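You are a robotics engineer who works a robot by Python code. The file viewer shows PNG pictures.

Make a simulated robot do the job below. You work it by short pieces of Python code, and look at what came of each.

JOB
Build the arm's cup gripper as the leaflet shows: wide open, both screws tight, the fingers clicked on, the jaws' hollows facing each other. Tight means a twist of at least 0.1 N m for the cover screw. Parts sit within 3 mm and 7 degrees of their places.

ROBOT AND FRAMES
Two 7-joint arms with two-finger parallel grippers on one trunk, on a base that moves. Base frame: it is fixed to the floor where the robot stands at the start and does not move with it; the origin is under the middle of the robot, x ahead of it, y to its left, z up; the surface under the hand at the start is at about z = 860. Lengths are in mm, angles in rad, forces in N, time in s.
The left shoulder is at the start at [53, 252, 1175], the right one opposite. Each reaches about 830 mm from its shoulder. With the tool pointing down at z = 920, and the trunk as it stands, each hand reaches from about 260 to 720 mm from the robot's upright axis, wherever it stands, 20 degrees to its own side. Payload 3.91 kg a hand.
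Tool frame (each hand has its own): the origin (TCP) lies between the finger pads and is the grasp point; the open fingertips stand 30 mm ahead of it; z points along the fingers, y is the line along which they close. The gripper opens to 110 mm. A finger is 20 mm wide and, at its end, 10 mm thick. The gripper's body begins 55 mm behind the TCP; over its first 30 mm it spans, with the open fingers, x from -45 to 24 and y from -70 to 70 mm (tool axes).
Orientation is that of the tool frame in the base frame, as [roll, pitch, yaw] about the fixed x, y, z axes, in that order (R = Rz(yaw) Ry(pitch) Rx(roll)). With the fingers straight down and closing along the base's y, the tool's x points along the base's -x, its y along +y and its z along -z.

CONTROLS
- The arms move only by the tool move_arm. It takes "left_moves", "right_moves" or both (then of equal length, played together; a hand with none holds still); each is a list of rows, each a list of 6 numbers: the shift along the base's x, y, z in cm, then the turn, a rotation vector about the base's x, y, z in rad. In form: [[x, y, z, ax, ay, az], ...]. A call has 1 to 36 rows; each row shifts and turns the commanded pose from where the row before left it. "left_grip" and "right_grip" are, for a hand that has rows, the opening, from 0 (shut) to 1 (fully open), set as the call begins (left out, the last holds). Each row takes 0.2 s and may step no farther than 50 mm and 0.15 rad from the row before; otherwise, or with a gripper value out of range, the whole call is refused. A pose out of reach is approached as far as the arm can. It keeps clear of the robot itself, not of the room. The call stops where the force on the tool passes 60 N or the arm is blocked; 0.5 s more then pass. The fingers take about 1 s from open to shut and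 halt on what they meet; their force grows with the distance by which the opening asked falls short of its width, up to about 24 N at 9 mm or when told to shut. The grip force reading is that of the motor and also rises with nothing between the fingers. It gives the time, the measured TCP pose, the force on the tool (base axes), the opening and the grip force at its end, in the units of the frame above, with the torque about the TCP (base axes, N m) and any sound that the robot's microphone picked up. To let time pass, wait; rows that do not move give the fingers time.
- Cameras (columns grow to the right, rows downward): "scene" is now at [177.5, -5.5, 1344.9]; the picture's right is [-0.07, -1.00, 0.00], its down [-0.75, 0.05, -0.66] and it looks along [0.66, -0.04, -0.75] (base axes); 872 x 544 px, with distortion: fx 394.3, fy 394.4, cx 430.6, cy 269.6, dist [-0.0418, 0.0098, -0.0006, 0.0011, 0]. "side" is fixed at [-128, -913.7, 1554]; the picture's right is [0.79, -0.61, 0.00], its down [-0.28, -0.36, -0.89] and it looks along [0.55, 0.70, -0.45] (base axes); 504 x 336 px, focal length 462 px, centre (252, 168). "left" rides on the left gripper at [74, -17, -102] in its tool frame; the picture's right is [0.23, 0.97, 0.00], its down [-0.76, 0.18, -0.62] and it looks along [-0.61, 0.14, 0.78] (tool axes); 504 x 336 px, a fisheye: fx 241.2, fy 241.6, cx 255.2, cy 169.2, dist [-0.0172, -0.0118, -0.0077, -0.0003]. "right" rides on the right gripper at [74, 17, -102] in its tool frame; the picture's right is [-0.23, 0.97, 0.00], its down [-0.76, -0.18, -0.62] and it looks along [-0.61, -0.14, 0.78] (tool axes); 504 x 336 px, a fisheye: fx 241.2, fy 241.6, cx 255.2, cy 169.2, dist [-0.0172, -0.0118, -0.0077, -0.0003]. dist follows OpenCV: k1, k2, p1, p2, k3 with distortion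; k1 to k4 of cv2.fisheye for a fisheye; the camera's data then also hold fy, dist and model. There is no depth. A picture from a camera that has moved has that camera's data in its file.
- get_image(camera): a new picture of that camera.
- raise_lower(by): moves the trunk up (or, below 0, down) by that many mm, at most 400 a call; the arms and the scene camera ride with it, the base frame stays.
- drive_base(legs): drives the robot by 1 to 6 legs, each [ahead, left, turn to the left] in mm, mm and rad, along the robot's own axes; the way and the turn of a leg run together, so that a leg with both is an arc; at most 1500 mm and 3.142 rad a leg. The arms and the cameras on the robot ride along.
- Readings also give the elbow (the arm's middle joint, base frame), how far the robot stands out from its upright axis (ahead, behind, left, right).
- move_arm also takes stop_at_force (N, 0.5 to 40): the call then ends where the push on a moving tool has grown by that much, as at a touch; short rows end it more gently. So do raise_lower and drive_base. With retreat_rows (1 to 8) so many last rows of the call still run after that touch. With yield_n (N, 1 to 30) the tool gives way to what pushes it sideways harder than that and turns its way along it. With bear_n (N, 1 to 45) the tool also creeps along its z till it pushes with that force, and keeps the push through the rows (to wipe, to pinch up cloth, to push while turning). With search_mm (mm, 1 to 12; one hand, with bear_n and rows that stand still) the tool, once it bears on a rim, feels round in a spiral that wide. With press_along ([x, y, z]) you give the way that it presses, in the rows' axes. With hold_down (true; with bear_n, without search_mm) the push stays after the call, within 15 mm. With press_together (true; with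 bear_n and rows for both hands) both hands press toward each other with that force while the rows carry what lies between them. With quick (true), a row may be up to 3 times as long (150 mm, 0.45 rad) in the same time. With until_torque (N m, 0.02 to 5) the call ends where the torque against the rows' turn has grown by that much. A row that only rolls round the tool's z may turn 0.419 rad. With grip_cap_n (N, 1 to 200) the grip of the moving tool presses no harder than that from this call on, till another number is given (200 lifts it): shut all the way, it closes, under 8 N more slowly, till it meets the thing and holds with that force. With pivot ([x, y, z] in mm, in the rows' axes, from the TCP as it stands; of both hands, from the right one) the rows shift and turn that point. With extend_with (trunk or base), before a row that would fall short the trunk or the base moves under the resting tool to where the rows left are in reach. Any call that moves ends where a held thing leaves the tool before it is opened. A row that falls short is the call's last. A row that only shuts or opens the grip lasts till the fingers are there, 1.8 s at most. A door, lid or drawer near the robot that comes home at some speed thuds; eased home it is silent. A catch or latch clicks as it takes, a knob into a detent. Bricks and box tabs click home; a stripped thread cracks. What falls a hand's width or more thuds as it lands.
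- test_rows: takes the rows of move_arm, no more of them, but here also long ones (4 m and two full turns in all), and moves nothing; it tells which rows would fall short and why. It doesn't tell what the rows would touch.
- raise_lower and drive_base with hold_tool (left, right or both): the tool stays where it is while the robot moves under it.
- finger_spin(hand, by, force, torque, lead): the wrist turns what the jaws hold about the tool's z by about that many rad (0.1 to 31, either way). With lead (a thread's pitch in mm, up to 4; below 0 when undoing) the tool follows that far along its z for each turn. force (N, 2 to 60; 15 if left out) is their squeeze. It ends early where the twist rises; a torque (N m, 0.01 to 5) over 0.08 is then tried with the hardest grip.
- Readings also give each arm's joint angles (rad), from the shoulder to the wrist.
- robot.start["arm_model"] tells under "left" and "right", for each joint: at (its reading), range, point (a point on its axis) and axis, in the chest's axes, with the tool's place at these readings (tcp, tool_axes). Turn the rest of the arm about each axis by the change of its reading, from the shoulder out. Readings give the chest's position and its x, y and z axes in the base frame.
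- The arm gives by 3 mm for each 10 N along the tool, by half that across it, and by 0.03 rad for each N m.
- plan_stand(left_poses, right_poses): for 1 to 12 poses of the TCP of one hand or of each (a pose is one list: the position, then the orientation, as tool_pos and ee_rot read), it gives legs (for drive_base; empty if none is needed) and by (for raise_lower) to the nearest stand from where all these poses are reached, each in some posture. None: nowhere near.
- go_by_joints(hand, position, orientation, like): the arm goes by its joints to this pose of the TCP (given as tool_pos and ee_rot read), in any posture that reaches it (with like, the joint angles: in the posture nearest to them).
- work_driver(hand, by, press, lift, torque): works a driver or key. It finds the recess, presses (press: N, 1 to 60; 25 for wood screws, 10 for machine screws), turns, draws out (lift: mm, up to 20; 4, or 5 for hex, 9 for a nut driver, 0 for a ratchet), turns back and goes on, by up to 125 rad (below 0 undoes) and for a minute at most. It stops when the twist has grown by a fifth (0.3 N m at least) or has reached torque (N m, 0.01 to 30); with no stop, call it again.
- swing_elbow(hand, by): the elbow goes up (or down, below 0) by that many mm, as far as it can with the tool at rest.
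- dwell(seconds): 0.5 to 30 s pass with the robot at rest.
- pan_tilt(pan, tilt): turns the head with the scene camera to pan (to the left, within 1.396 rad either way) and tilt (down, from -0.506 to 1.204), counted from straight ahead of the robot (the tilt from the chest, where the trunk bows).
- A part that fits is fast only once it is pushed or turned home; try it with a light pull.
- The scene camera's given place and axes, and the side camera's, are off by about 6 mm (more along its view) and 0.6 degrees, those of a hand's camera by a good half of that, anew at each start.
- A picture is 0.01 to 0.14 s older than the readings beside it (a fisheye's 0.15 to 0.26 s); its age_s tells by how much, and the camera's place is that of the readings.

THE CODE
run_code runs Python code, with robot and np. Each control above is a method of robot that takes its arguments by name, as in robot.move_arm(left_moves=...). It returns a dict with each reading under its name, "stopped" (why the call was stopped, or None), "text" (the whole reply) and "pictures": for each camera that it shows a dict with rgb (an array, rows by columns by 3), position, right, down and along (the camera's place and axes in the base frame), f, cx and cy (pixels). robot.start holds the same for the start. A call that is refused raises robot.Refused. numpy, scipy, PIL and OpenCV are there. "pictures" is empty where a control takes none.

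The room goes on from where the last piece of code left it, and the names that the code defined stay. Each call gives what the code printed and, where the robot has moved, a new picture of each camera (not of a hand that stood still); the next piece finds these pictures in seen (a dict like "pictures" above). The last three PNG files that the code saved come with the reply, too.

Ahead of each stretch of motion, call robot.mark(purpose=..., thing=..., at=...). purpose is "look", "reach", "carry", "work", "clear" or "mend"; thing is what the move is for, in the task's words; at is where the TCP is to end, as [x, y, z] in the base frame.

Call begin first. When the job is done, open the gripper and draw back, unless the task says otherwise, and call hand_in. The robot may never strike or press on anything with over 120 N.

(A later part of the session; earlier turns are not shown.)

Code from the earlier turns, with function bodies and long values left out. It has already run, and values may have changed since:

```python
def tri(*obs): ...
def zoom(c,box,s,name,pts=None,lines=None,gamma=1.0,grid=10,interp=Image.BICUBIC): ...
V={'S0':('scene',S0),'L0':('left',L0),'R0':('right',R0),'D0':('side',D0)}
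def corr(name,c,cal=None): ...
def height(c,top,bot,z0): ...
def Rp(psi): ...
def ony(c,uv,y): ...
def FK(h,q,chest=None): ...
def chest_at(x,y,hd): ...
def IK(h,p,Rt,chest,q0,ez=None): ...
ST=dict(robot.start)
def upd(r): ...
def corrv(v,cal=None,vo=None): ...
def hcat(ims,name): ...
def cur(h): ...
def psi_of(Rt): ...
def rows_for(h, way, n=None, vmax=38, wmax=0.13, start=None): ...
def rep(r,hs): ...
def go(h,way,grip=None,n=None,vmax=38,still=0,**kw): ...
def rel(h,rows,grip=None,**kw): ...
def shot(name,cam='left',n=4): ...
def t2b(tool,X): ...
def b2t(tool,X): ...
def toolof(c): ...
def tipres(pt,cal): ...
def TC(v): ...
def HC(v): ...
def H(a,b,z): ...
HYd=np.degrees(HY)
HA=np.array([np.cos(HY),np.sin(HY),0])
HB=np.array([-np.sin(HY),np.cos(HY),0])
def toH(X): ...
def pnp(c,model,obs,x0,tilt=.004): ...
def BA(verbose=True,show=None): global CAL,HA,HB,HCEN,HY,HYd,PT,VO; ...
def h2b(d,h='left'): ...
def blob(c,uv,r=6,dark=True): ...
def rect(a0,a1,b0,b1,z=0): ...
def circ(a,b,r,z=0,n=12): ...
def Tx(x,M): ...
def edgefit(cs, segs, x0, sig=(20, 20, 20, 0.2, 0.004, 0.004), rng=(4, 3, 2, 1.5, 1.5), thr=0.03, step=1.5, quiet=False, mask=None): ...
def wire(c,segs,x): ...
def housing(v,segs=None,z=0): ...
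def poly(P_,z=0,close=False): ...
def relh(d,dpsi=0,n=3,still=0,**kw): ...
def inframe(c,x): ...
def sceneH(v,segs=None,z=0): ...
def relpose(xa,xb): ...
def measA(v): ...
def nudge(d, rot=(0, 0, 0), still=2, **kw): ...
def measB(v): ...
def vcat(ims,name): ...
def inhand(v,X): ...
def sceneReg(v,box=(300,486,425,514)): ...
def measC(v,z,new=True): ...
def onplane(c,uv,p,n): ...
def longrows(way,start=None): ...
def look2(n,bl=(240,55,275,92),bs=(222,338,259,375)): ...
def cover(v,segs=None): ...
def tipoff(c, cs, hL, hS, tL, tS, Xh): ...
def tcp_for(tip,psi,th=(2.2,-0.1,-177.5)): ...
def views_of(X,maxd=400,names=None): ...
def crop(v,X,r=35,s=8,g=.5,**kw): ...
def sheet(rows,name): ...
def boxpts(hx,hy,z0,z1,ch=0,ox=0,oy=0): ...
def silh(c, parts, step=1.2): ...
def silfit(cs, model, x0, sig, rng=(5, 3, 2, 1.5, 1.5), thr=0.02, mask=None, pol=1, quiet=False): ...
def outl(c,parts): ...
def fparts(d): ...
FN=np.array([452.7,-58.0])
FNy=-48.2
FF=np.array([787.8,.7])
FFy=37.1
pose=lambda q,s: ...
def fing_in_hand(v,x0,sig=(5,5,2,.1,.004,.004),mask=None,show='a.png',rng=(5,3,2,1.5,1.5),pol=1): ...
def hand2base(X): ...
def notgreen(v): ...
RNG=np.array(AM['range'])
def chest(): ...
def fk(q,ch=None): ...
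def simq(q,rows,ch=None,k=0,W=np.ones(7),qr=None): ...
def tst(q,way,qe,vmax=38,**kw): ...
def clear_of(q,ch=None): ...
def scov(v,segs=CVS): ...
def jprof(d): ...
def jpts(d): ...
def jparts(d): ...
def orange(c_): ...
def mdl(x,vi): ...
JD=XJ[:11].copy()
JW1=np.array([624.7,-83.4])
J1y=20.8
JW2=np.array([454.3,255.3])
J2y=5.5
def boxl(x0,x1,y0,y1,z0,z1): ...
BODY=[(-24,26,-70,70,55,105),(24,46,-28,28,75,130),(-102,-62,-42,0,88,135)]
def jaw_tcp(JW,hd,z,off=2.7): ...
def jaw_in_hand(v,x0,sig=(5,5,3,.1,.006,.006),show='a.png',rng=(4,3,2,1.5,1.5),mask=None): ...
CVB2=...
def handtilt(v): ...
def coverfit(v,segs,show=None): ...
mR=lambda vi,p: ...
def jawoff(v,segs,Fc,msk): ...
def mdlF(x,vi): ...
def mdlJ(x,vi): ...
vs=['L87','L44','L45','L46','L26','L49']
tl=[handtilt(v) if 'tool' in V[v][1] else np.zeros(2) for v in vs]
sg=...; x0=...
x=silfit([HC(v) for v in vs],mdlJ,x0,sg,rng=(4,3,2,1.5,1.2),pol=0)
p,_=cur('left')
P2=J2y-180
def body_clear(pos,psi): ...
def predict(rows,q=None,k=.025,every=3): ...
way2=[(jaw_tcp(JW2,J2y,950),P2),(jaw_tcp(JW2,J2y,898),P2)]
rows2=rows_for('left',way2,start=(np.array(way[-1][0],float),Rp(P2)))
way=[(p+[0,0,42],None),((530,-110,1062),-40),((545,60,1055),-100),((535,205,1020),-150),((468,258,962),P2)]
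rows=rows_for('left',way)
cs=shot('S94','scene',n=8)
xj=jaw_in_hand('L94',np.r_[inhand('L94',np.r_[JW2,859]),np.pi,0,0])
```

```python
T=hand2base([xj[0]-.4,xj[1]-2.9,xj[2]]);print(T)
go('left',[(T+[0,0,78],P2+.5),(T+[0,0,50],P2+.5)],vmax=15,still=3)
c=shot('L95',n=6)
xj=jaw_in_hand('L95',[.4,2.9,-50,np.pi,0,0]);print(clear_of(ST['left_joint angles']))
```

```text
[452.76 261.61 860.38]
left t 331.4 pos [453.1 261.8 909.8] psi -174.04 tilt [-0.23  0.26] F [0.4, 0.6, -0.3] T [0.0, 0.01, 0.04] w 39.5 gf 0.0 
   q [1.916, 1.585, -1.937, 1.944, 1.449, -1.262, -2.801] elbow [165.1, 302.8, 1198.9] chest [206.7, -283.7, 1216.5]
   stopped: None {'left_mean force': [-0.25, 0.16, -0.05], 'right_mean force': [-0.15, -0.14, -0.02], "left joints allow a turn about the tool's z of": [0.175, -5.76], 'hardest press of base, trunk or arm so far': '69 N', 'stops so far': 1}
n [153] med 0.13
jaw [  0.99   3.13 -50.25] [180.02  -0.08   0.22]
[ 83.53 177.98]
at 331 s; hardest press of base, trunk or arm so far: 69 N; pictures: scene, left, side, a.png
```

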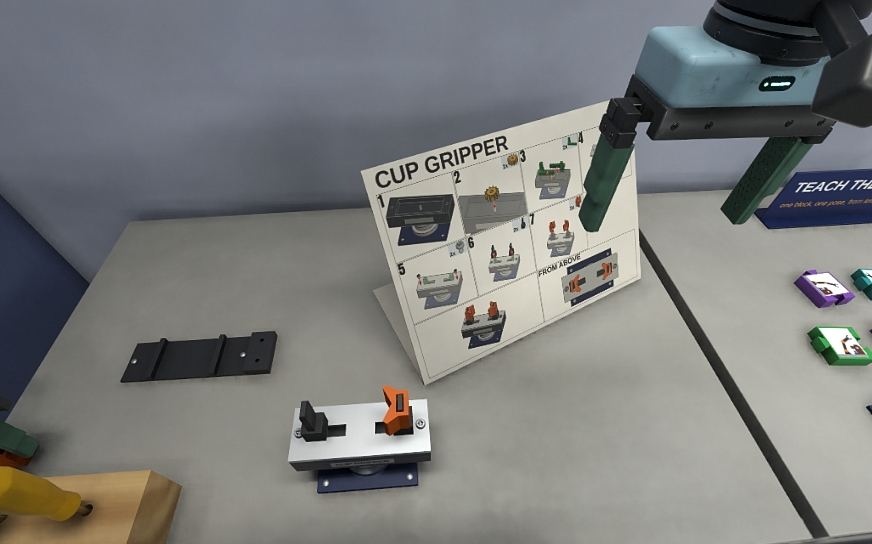

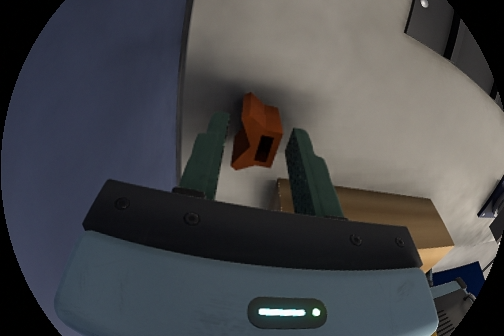

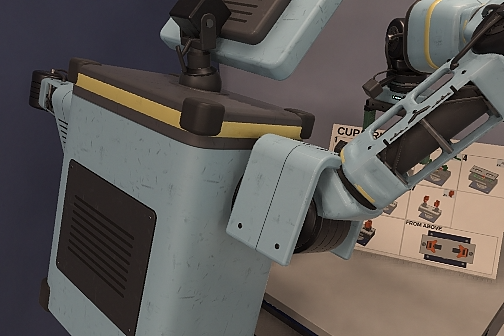

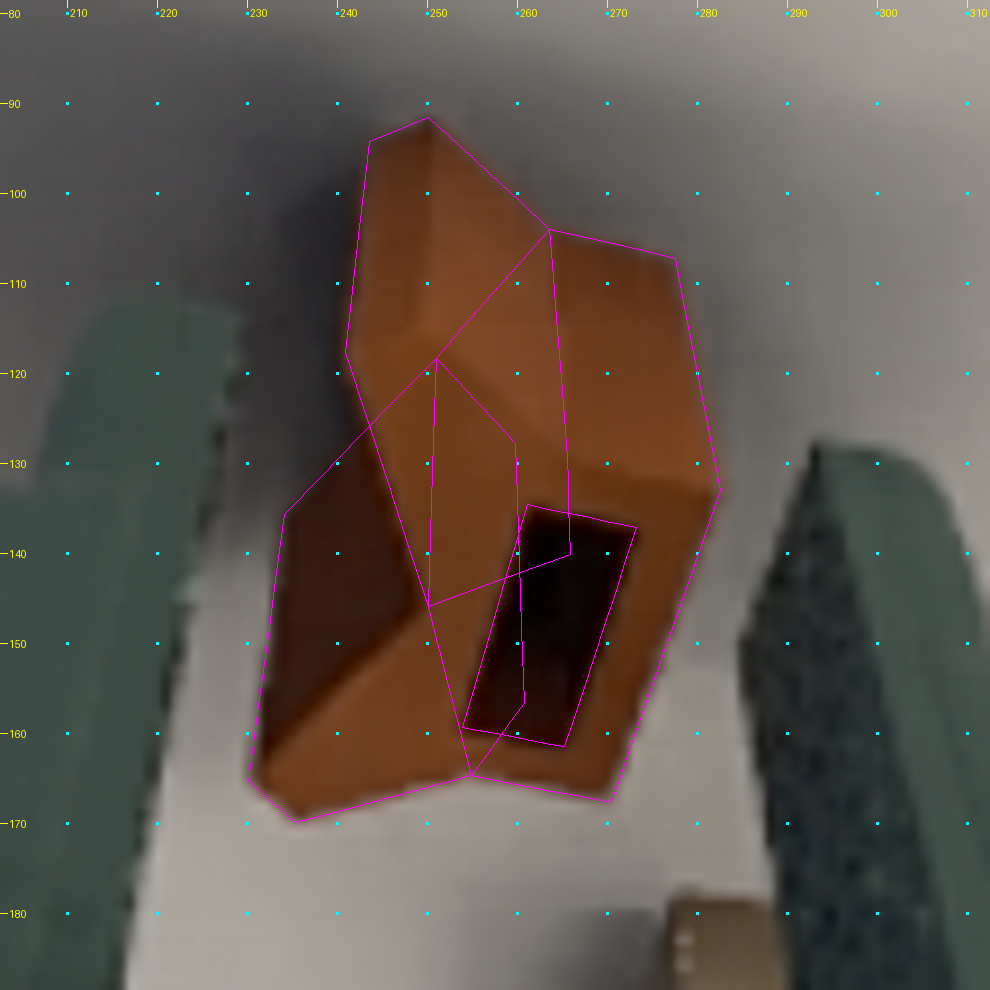

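```python
relh([.4,.1,-9],n=3,still=1)
rel('left',[[0,0,0],[0,0,0]],grip=0)
c=shot('L96',n=6)
xj=jaw_in_hand('L96',[.4,3,-41,np.pi,0,0],sig=(2,2,1,.03,.006,.006),rng=(3,2,1.5,1.5));XJH=np.r_[xj[:3],0,0,0]
p,_=cur('left')
way=[(p+[6,1,45],None),((535,215,1020),-152),((548,70,1070),-95),((530,-60,1072),-30),(H(-.5,44.5,1056),HYd-.2),(H(-.5,44.2,1050),HYd-.2)]
rows=rows_for('left',way);print(len(rows),robot.test_rows(left_moves=rows)['text'])
for k in (0,.025): predict(rows+[[0,0,-1.5,0,0,0]]*3,k=k,every=2)
```

```text
left t 332.3 pos [454.  260.  899.7] psi -174.04 tilt [-0.23  0.26] F [0.5, -0.1, -0.9] T [-0.03, -0.01, 0.02] w 39.5 gf 0.2 
   q [1.895, 1.574, -1.95, 1.939, 1.438, -1.23, -2.793] elbow [165.5, 302.6, 1199.4] chest [206.7, -283.7, 1216.4]
   stopped: None {"left joints allow a turn about the tool's z of": [0.175, -5.76], 'hardest press of base, trunk or arm so far': '69 N', 'stops so far': 1}
left t 333.3 pos [453.9 260.  899.8] psi -174.04 tilt [-0.23  0.26] F [0.1, 0.3, 0.9] T [0.05, -0.01, -0.01] w 20.7 gf 24.1 
   q [1.897, 1.576, -1.95, 1.939, 1.436, -1.232, -2.793] elbow [165.5, 302.6, 1199.4] chest [206.7, -283.7, 1216.5]
   stopped: None {'left_mean force': [0.12, 0.18, 0.3], 'right_mean force': [0.14, 0.2, 0.17], "left joints allow a turn about the tool's z of": [0.175, -5.76], 'hardest press of base, trunk or arm so far': '69 N', 'stops so far': 1}
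n [100] med 0.22
jaw [ -0.1    2.66 -40.09] [180.2    0.23   0.  ]
32 every row is in reach
0 [453. 260. 902.] -174 elbow [ 168.  302. 1199.] arm [ 79. 174.] hand [18. 94.] lim 0.21
2 [457. 261. 936.] -174 elbow [ 162.  301. 1202.] arm [ 94. 186.] hand [21. 96.] lim 0.2
4 [494. 247. 988.] -167 elbow [ 193.  303. 1210.] arm [126. 209.] hand [ 50. 110.] lim 0.37
6 [ 535.  214. 1023.] -151 elbow [ 239.  299. 1222.] arm [146. 220.] hand [ 78. 132.] lim 0.46
8 [ 540.  183. 1041.] -139 elbow [ 254.  296. 1228.] arm [153. 220.] hand [ 73. 129.] lim 0.43
10 [ 544.  149. 1055.] -126 elbow [ 271.  291. 1235.] arm [160. 219.] hand [ 64. 114.] lim 0.41
12 [ 546.  115. 1065.] -113 elbow [ 290.  285. 1243.] arm [166. 219.] hand [81. 96.] lim 0.4
14 [ 548.   82. 1071.] -100 elbow [ 310.  278. 1249.] arm [171. 219.] hand [93. 96.] lim 0.41
16 [ 547.   53. 1072.] -87 elbow [ 327.  270. 1255.] arm [173. 217.] hand [113.  99.] lim 0.42
18 [ 545.   27. 1073.] -74 elbow [ 344.  261. 1260.] arm [173. 215.] hand [111. 109.] lim 0.39
20 [ 542.    1. 1073.] -61 elbow [ 359.  251. 1266.] arm [173. 213.] hand [122. 119.] lim 0.37
22 [ 538.  -23. 1074.] -48 elbow [ 375.  240. 1272.] arm [175. 211.] hand [140. 124.] lim 0.34
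24 [ 532.  -48. 1074.] -36 elbow [ 391.  226. 1279.] arm [178. 211.] hand [163. 133.] lim 0.32
26 [ 524.  -76. 1073.] -22 elbow [ 408.  210. 1287.] arm [182. 211.] hand [200. 156.] lim 0.3
28 [ 505. -109. 1070.] -5 elbow [ 426.  188. 1297.] arm [189. 212.] hand [206. 156.] lim 0.25
30 [ 490. -133. 1063.] 7 elbow [ 441.  168. 1302.] arm [194. 213.] hand [221. 163.] lim 0.22
32 [ 488. -138. 1052.] 8 elbow [ 447.  164. 1297.] arm [191. 210.] hand [224. 162.] lim 0.22
34 [ 488. -138. 1022.] 8 elbow [ 453.  162. 1281.] arm [181. 201.] hand [222. 154.] lim 0.21
35 [ 488. -138. 1007.] 8 elbow [ 456.  160. 1273.] arm [176. 196.] hand [222. 153.] lim 0.21
[ 2.13  0.56 -1.86  2.3   1.62 -1.32  1.71]
0 [453. 260. 902.] -174 elbow [ 168.  302. 1199.] arm [ 79. 174.] hand [18. 94.] lim 0.21
2 [457. 261. 936.] -174 elbow [ 162.  301. 1202.] arm [ 94. 186.] hand [21. 96.] lim 0.2
4 [494. 247. 988.] -167 elbow [ 193.  303. 1208.] arm [126. 209.] hand [ 50. 110.] lim 0.37
6 [ 535.  214. 1023.] -151 elbow [ 239.  299. 1213.] arm [143. 218.] hand [ 78. 132.] lim 0.43
8 [ 540.  183. 1041.] -139 elbow [ 255.  296. 1215.] arm [147. 216.] hand [ 73. 129.] lim 0.38
10 [ 544.  149. 1055.] -126 elbow [ 273.  292. 1216.] arm [150. 213.] hand [ 64. 114.] lim 0.34
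12 [ 546.  115. 1065.] -113 elbow [ 293.  286. 1216.] arm [150. 210.] hand [81. 96.] lim 0.31
14 [ 548.   82. 1071.] -100 elbow [ 314.  278. 1216.] arm [148. 205.] hand [93. 96.] lim 0.29
16 [ 547.   53. 1072.] -87 elbow [ 333.  270. 1213.] arm [143. 198.] hand [113.  99.] lim 0.29
18 [ 545.   27. 1073.] -74 elbow [ 351.  261. 1211.] arm [136. 190.] hand [111. 109.] lim 0.28
20 [ 542.    1. 1073.] -61 elbow [ 368.  251. 1209.] arm [130. 182.] hand [122. 119.] lim 0.27
22 [ 538.  -23. 1074.] -48 elbow [ 385.  240. 1207.] arm [125. 175.] hand [140. 124.] lim 0.26
24 [ 532.  -48. 1074.] -36 elbow [ 402.  226. 1206.] arm [123. 168.] hand [163. 133.] lim 0.26
26 [ 524.  -76. 1073.] -22 elbow [ 421.  210. 1205.] arm [122. 162.] hand [200. 156.] lim 0.26
28 [ 505. -109. 1070.] -5 elbow [ 441.  189. 1204.] arm [122. 156.] hand [206. 156.] lim 0.25
30 [ 490. -133. 1063.] 7 elbow [ 456.  170. 1200.] arm [120. 151.] hand [221. 163.] lim 0.22
32 [ 488. -138. 1052.] 8 elbow [ 459.  166. 1192.] arm [114. 145.] hand [224. 162.] lim 0.22
34 [ 488. -138. 1022.] 8 elbow [ 456.  167. 1172.] arm [ 97. 130.] hand [222. 154.] lim 0.21
35 [ 488. -138. 1007.] 8 elbow [ 454.  168. 1163.] arm [ 88. 122.] hand [222. 153.] lim 0.21
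[ 1.71  0.59 -1.44  2.3   1.48 -1.69  1.7 ]
at 333 s; hardest press of base, trunk or arm so far: 69 N; pictures: scene, left, side, a.png
```

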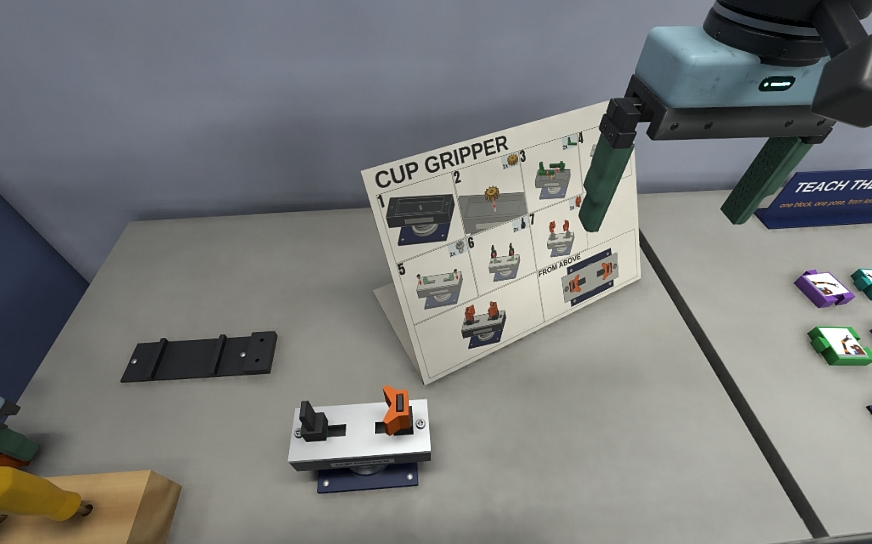

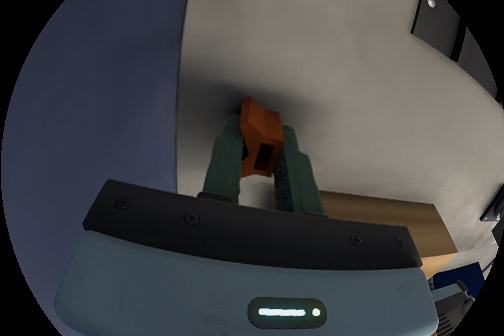

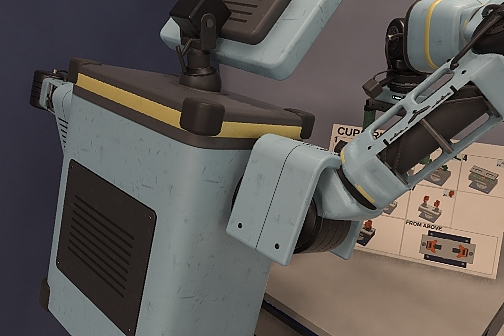

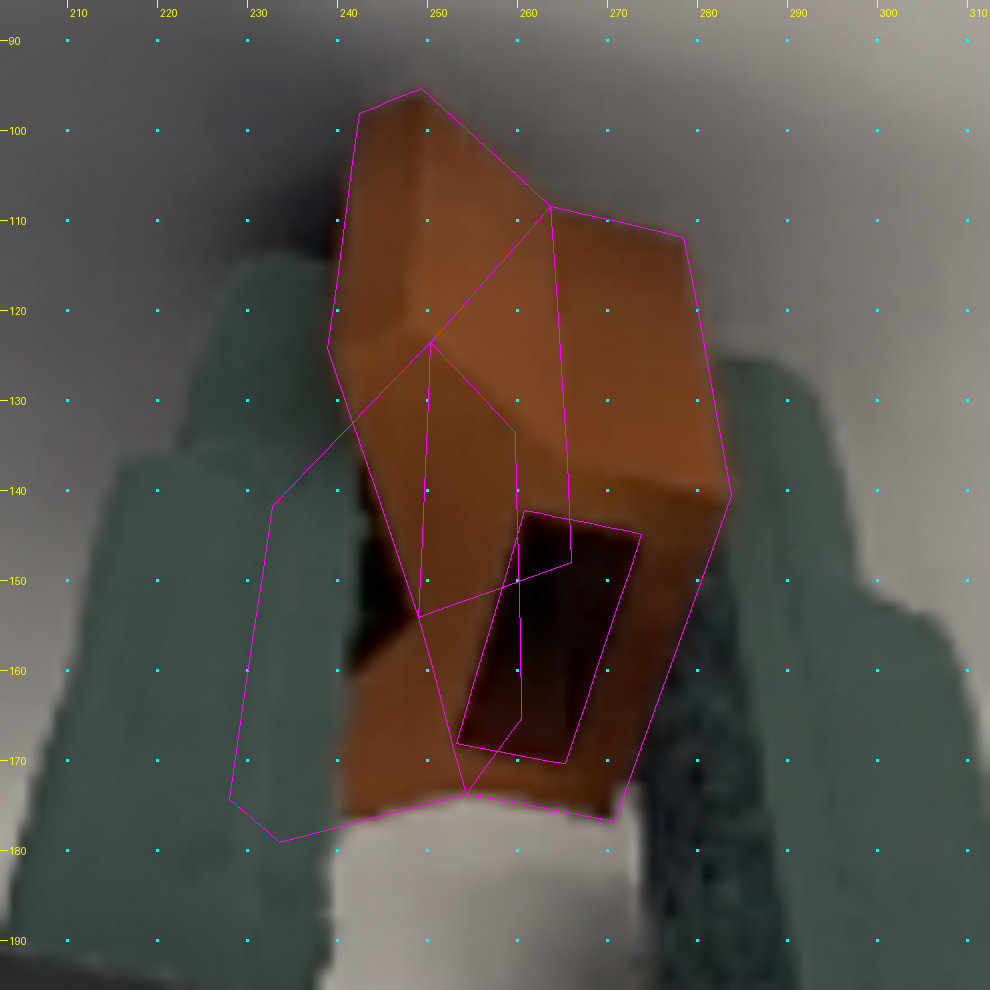

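```python
XJH=np.array([.15,2.75,-40.4,0,0,0])
robot.mark(purpose='carry',thing='second jaw to the left finger',at=H(0,44.4,1046).tolist())
go('left',way,still=3)
c=shot('L97',n=6);cs=shot('S97','scene',n=6);print(clear_of(ST['left_joint angles']))
CVA2=[((a[0],-a[1],a[2]),(b[0],-b[1],b[2])) for a,b in CVB2];FL=np.array([-.1,47.3,2.6,0,0,0])
xc=coverfit('L97',CVA2,'a.png')
jawoff('L97',CVA2,FL,lambda vi,p:((p[:,0]>268)&(p[:,1]<106))|(p[:,1]<84))
```

```text
left t 340.4 pos [ 487.4 -138.9 1052.9] psi 8.17 tilt [-0.09 -0.01] F [-0.2, -0.6, -0.7] T [0.02, -0.02, 0.0] w 20.7 gf 23.9 
   q [2.328, 0.553, -1.873, 2.299, 1.808, -1.283, 1.655] elbow [441.7, 154.4, 1324.0] chest [208.1, -282.5, 1211.7]
   stopped: None {'left_mean force': [0.2, -0.11, -0.26], 'right_mean force': [-0.07, 0.11, -0.14], "left joints allow a turn about the tool's z of": [4.712, -1.396], 'hardest press of base, trunk or arm so far': '69 N', 'stops so far': 1}
[204.62 219.49]
fit [   1.75  -42.85 -114.3 ] [ 0.18  0.09 -0.12] n 231 / 246 med 0.20
fit [   1.75  -42.85 -114.3 ] [ 0.18  0.09 -0.12] n 231 / 246 med 0.20
n [35] med 0.13
finger [   1.98    4.19 -111.64] [-0.03  0.09 -0.12]
jaw in finger frame [-1.69 -1.32 71.25  0.03 -0.09  0.12]
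jaw in cover frame [-1.31 45.72 73.83 -0.18 -0.09  0.12]
at 340 s; hardest press of base, trunk or arm so far: 69 N; pictures: scene, left, side, a.png, b.png
```

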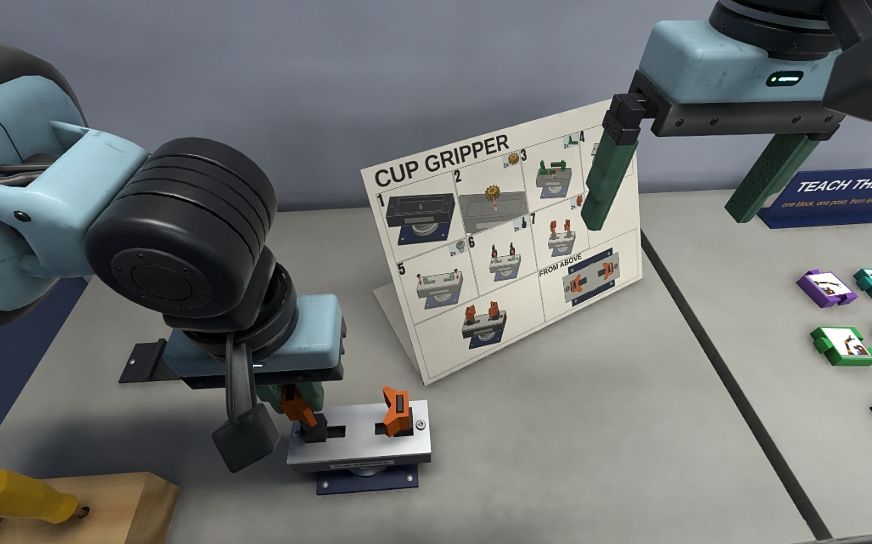

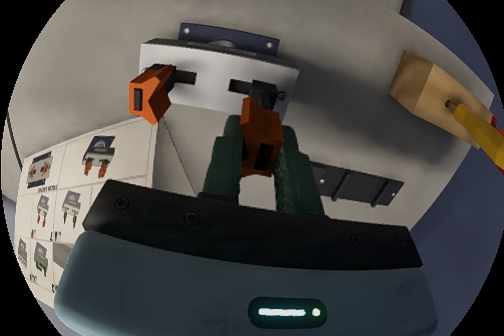

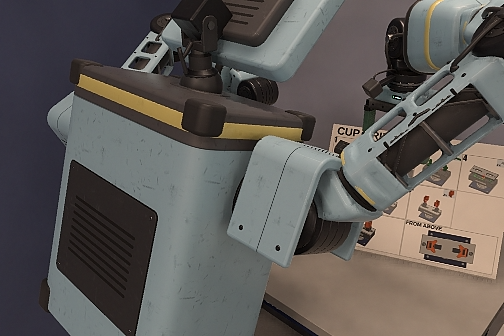

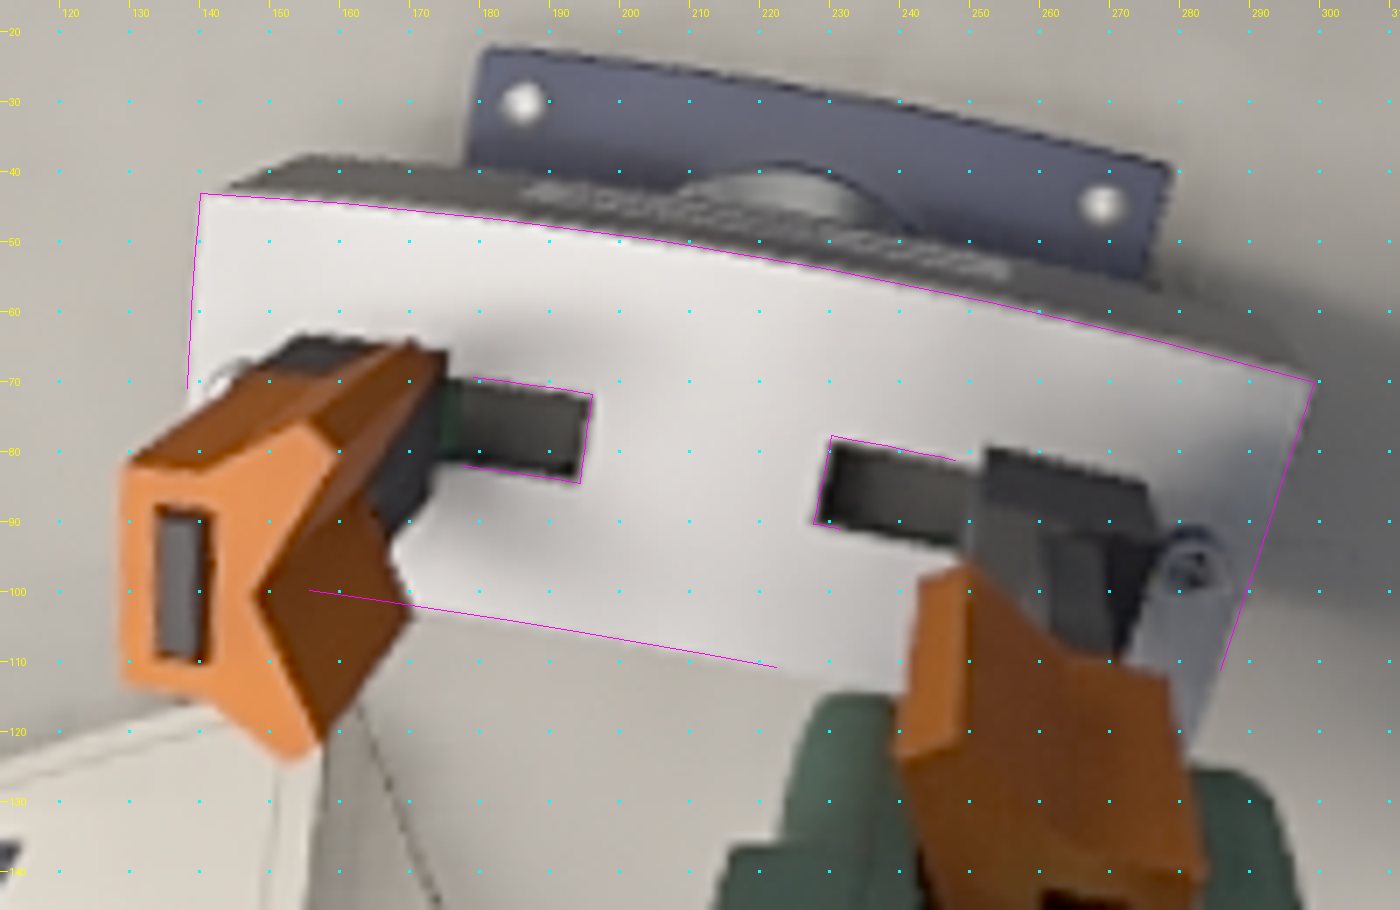

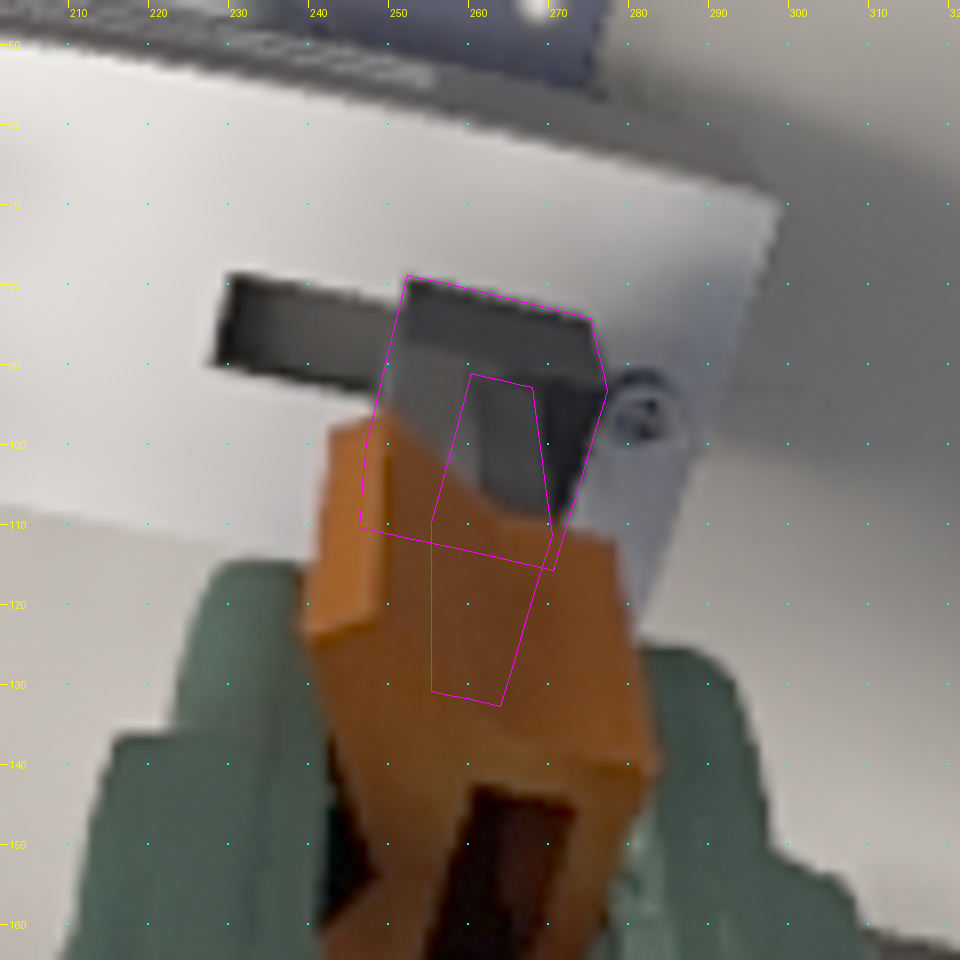

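```python
d=1.3*HA+1.0*HB+[0,0,-7]
rel('left',[(d*.6).tolist(),(d*.4).tolist(),[0,0,0],[0,0,0]])
c=shot('L98',n=6)
jawoff('L98',CVA2,FL,lambda vi,p:((p[:,0]>268)&(p[:,1]<106))|(p[:,1]<85))
```

```text
left t 341.3 pos [ 489.1 -135.7 1044.8] psi 8.17 tilt [-0.09 -0.01] F [-0.2, -0.1, -0.6] T [-0.01, -0.01, 0.02] w 20.7 gf 24.0 
   q [2.313, 0.557, -1.887, 2.299, 1.784, -1.274, 1.655] elbow [437.3, 158.0, 1314.8] chest [208.1, -282.5, 1211.7]
   stopped: None {'left_mean force': [0.08, 0.03, -0.5], 'right_mean force': [0.25, 0.03, 0.42], "left joints allow a turn about the tool's z of": [4.712, -1.396], 'hardest press of base, trunk or arm so far': '69 N', 'stops so far': 1}
fit [  -0.1   -43.96 -107.3 ] [ 0.16  0.09 -0.12] n 233 / 246 med 0.20
n [36] med 0.13
finger [   0.05    2.94 -104.64] [ 0.08  0.09 -0.12]
jaw in finger frame [ 0.23 -0.08 64.23 -0.08 -0.09  0.12]
jaw in cover frame [ 0.52 46.82 66.82 -0.16 -0.09  0.12]
at 341 s; hardest press of base, trunk or arm so far: 69 N; pictures: scene, left, side, b.png
```

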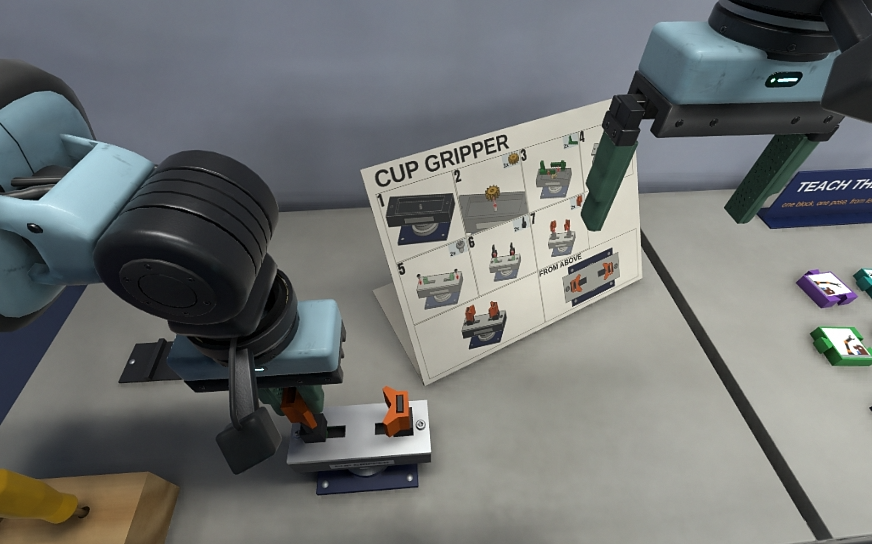

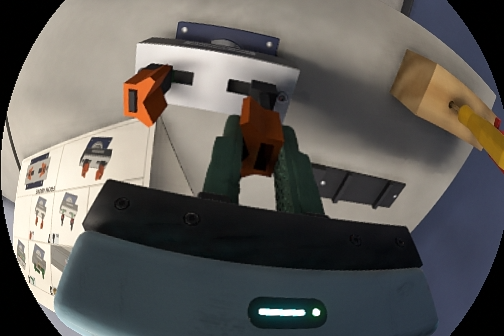

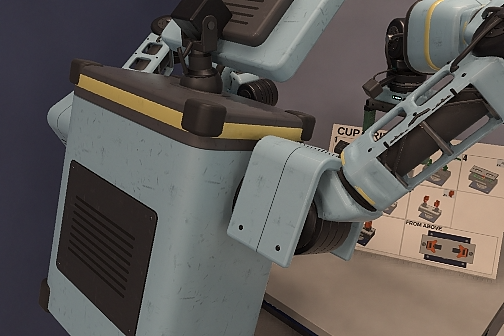

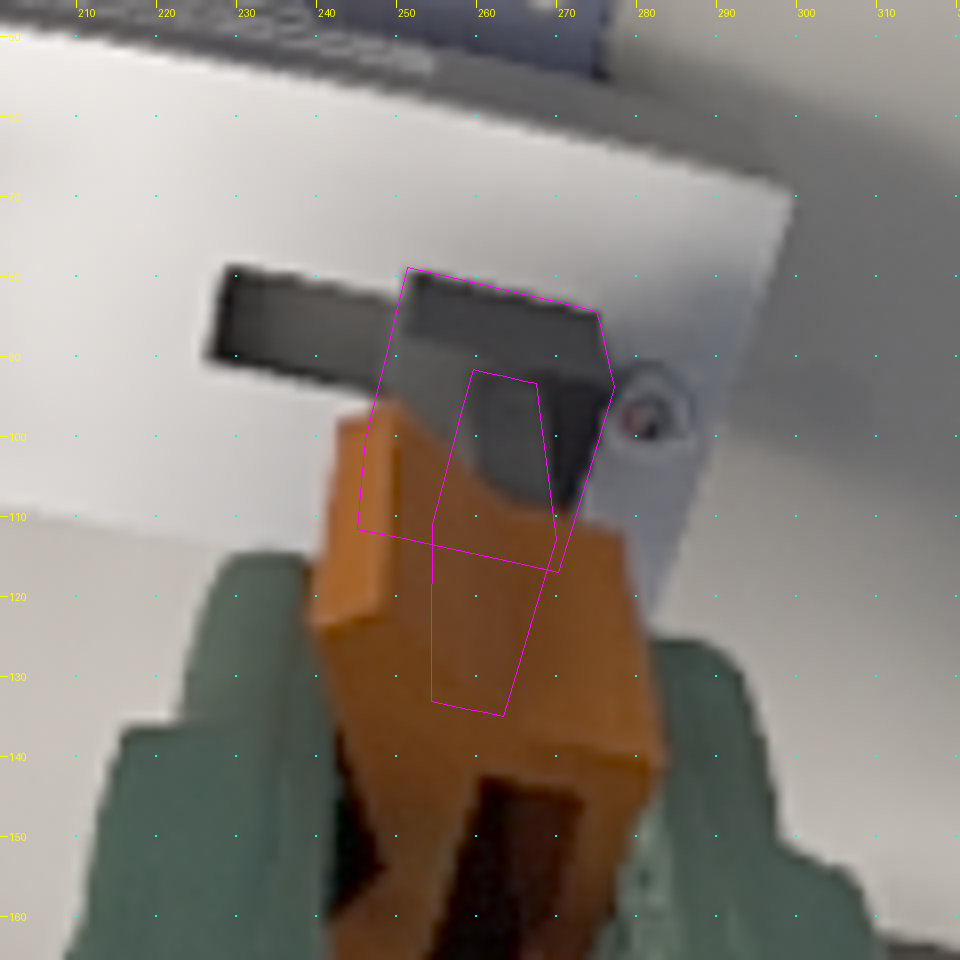

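```python
robot.mark(purpose='work',thing='second jaw onto the left finger',at=H(0,44.4,1005).tolist())
r=rel('left',[(.2*HB+[0,0,-1.5]).tolist(),[0,0,-1.5],[0,0,-2],[0,0,-3]]+[(.1*HB+[0,0,-5]).tolist()]*5,stop_at_force=6)
if r['stopped'] is None:
    r=rel('left',[[0,0,-3]]*2+[[0,0,-2.5]]*6,stop_at_force=27)
c=shot('L99',n=6);xc=coverfit('L99',CVA2,'b.png')
xj=jaw_in_hand('L99',XJH+[0,0,0,np.pi,0,0],sig=(1,1,2,.03,.006,.006),rng=(3,2,1.5,1.5));print('jaw in cover frame',relpose(xc,xj)*[1,1,1,57.3,57.3,57.3])
```

```text
left t 343.5 pos [ 488.9 -136.3 1012.3] psi 8.17 tilt [-0.11  0.1 ] F [-0.1, 0.6, 0.5] T [-0.04, 0.01, 0.01] w 20.7 gf 23.9 
   q [2.246, 0.545, -1.937, 2.304, 1.681, -1.237, 1.686] elbow [448.9, 156.4, 1297.4] chest [208.2, -282.5, 1211.7]
   stopped: None {"left joints allow a turn about the tool's z of": [4.712, -1.745], 'hardest press of base, trunk or arm so far': '69 N', 'stops so far': 1}
left t 345.5 pos [ 489.3 -136.6 1006. ] psi 8.17 tilt [-0.11  0.1 ] F [-2.2, 0.6, 2.1] T [0.02, 0.08, 0.0] w 20.7 gf 23.8 
   q [2.229, 0.539, -1.941, 2.299, 1.663, -1.236, 1.689] elbow [454.2, 154.2, 1294.3] chest [205.2, -284.2, 1211.6]
   stopped: stopped in row 7 (left hand): the force on the tool changed by as much as was asked; the commanded pose now lies on the row's line, as far along as the tool got {"left joints allow a turn about the tool's z of": [4.712, -1.222], 'hardest press of base, trunk or arm so far': '69 N', 'stops so far': 1, 'stopped in row 7 (left hand)': "the force on the tool changed by as much as was asked; the commanded pose now lies on the row's line, as far along as the tool got"}
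fit [ -0.28 -44.47 -68.59] [ 0.14  0.09 -0.23] n 220 / 246 med 0.20
n [85] med 0.14
jaw [ -0.23   2.51 -40.01] [179.82   0.16   0.11]
jaw in cover frame [  0.28  47.02  28.51 179.69   0.07   0.34]
at 345 s; hardest press of base, trunk or arm so far: 69 N; pictures: scene, left, side, b.png, a.png
```

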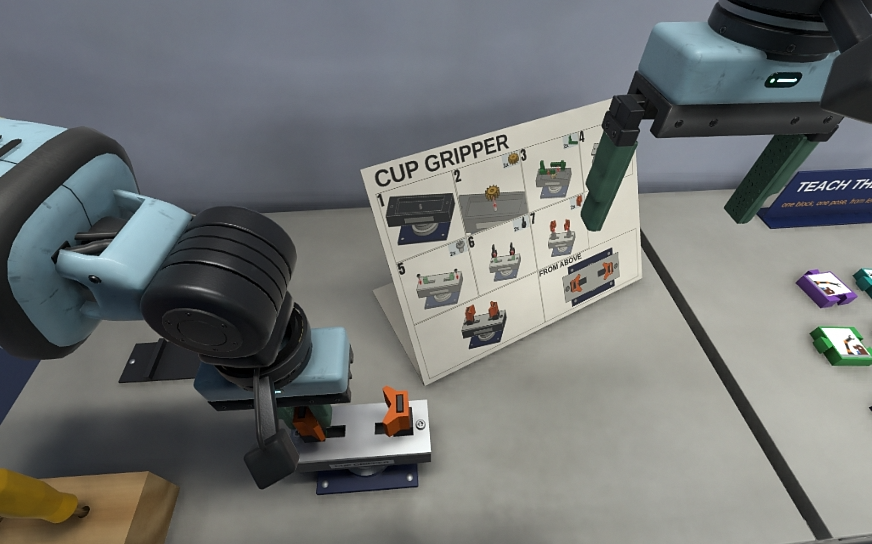

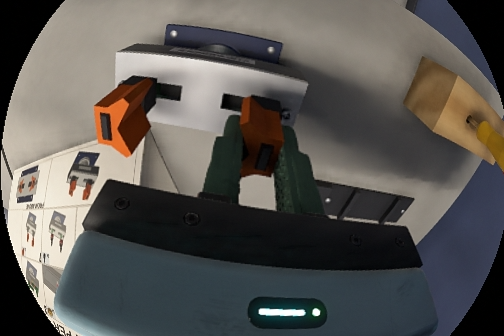

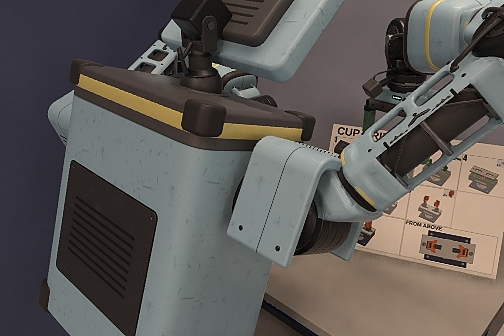

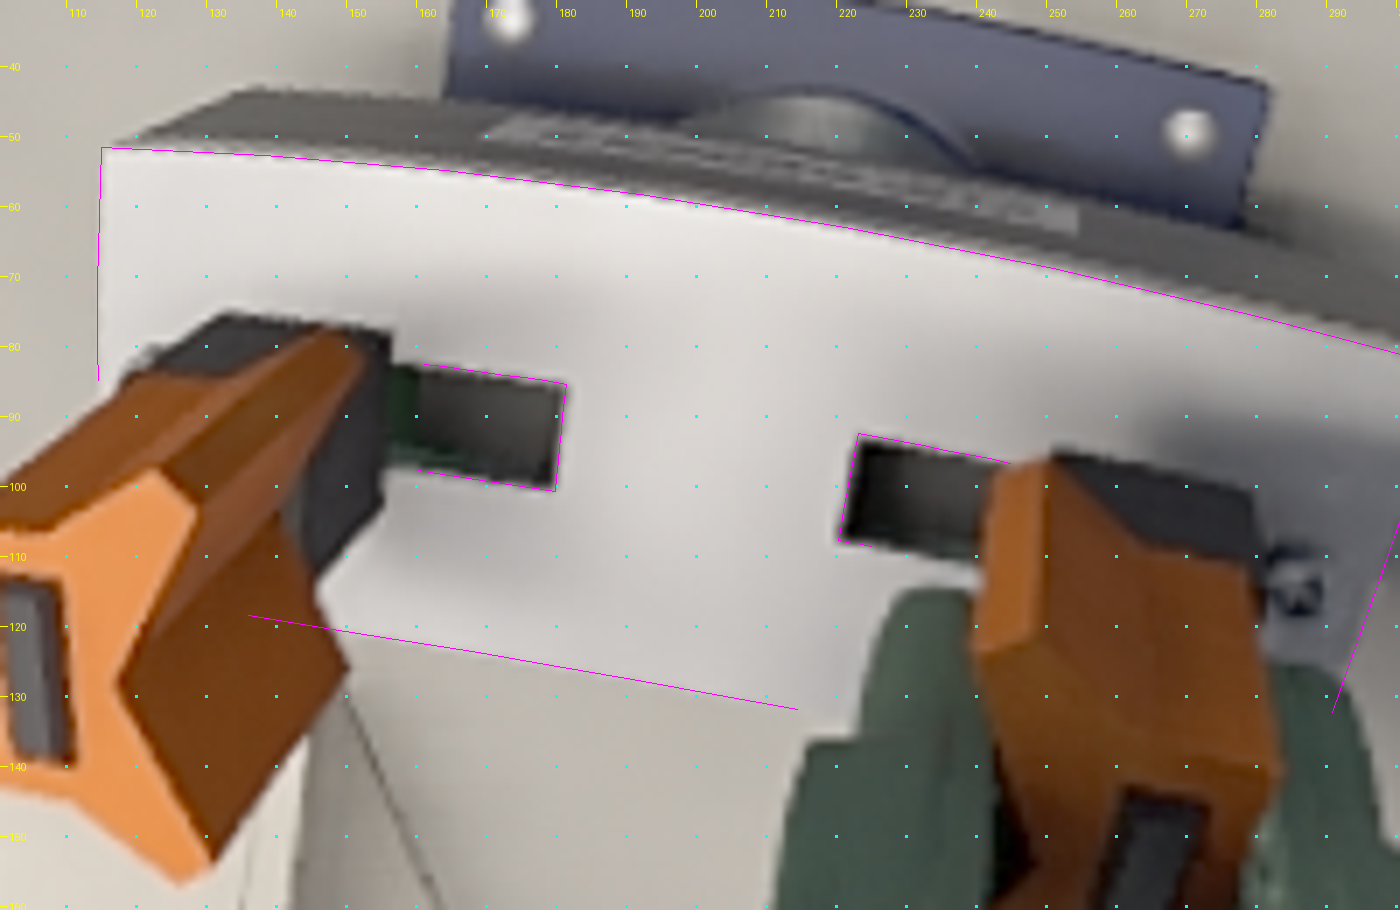

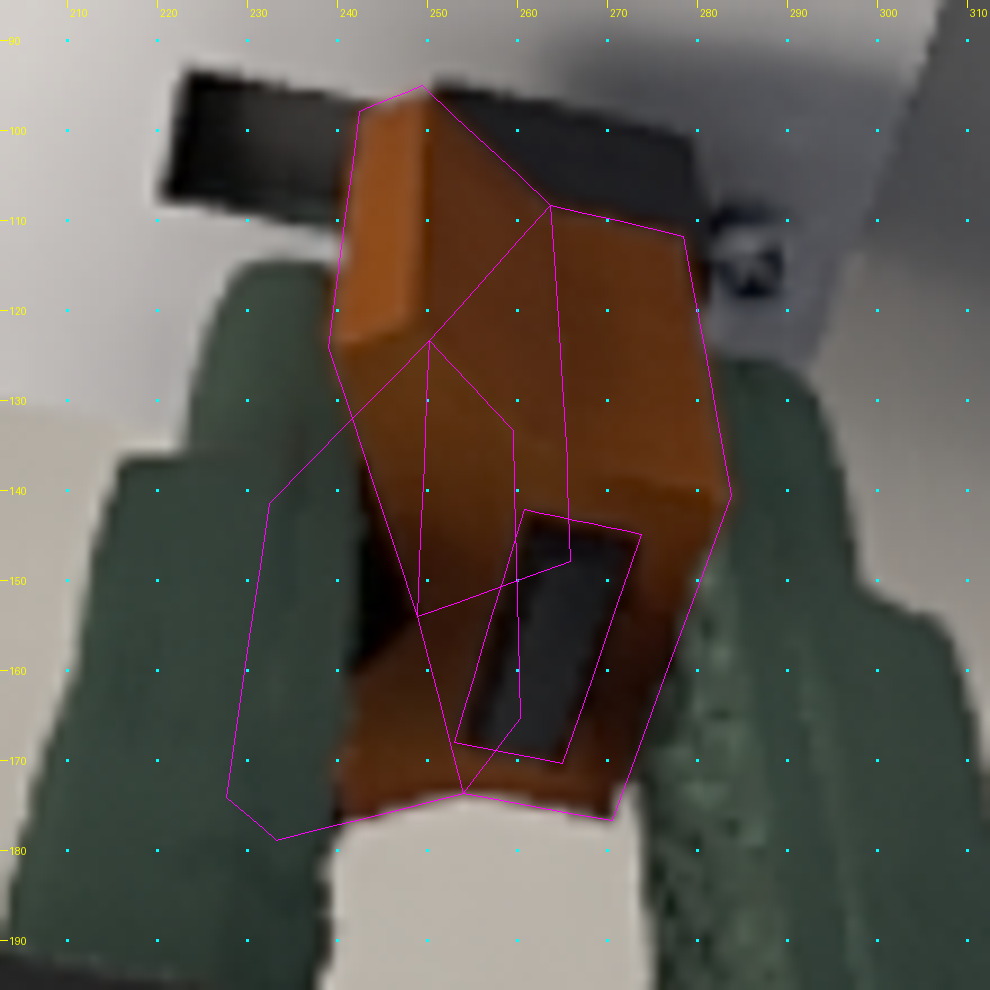

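```python
p,_=cur('left')
way=[(p+[0,0,48],None),((525,-20,1135),HYd)]
rows=rows_for('left',way);t=robot.test_rows(left_moves=rows)['text'];print(t);q=predict(rows,every=2)
if t.startswith('every') and clear_of(q).min()>90:
    robot.mark(purpose='clear',thing='finished cup gripper',at=[525,-20,1135])
    rel('left',[[0,0,0]],grip=50/110)
    c=shot('L100',n=6)
    go('left',way,grip=1,still=2)
    c=shot('L101',n=8);cs=shot('S101','scene',n=12)
    zoom(cs,(275,375,445,500),9,'a.png',gamma=.8,grid=0)
    zoom(c,(0,0,504,230),3.2,'b.png',gamma=.7,grid=0)
```

```text
every row is in reach
0 [ 487. -137. 1006.] 8 elbow [ 452.  154. 1293.] arm [188. 205.] hand [222. 152.] lim 0.21
2 [ 487. -137. 1040.] 8 elbow [ 446.  164. 1287.] arm [183. 203.] hand [222. 158.] lim 0.22
4 [ 492. -122. 1089.] 8 elbow [ 431.  181. 1290.] arm [183. 206.] hand [217. 167.] lim 0.24
6 [ 510.  -63. 1124.] 8 elbow [ 393.  221. 1280.] arm [177. 208.] hand [188. 138.] lim 0.3
8 [ 523.  -21. 1135.] 8 elbow [ 371.  241. 1265.] arm [169. 207.] hand [166. 126.] lim 0.27
[ 2.15  0.91 -1.46  2.16  1.87 -1.73  1.28]
left t 346.0 pos [ 489.4 -136.9 1004.8] psi 8.11 tilt [-0.23  0.14] F [0.0, -0.1, -0.9] T [-0.01, 0.0, 0.0] w 50.7 gf 0.0 
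   q [2.227, 0.539, -1.943, 2.299, 1.66, -1.236, 1.693] elbow [454.2, 154.2, 1294.3] chest [208.8, -283.2, 1211.9]
   stopped: None {'left_mean force': [-0.68, 0.12, 0.64], 'right_mean force': [0.2, -0.21, 0.06], "left joints allow a turn about the tool's z of": [4.712, -1.222], 'hardest press of base, trunk or arm so far': '69 N', 'stops so far': 1}
left t 348.3 pos [ 526.5  -18.2 1134.4] psi 8.06 tilt [ 0.21 -0.03] F [1.1, 1.0, -0.4] T [0.02, 0.03, 0.02] w 109.9 gf 0.0 
   q [2.429, 0.902, -1.806, 2.154, 1.948, -1.559, 1.21] elbow [355.8, 239.0, 1316.9] chest [206.9, -283.9, 1213.0]
   stopped: None {'left_mean force': [0.43, 0.01, 0.34], 'right_mean force': [0.15, -0.06, -0.11], "left joints allow a turn about the tool's z of": [4.189, -1.92], 'hardest press of base, trunk or arm so far': '69 N', 'stops so far': 1}
at 348 s; hardest press of base, trunk or arm so far: 69 N; pictures: scene, left, side, a.png, b.png
```

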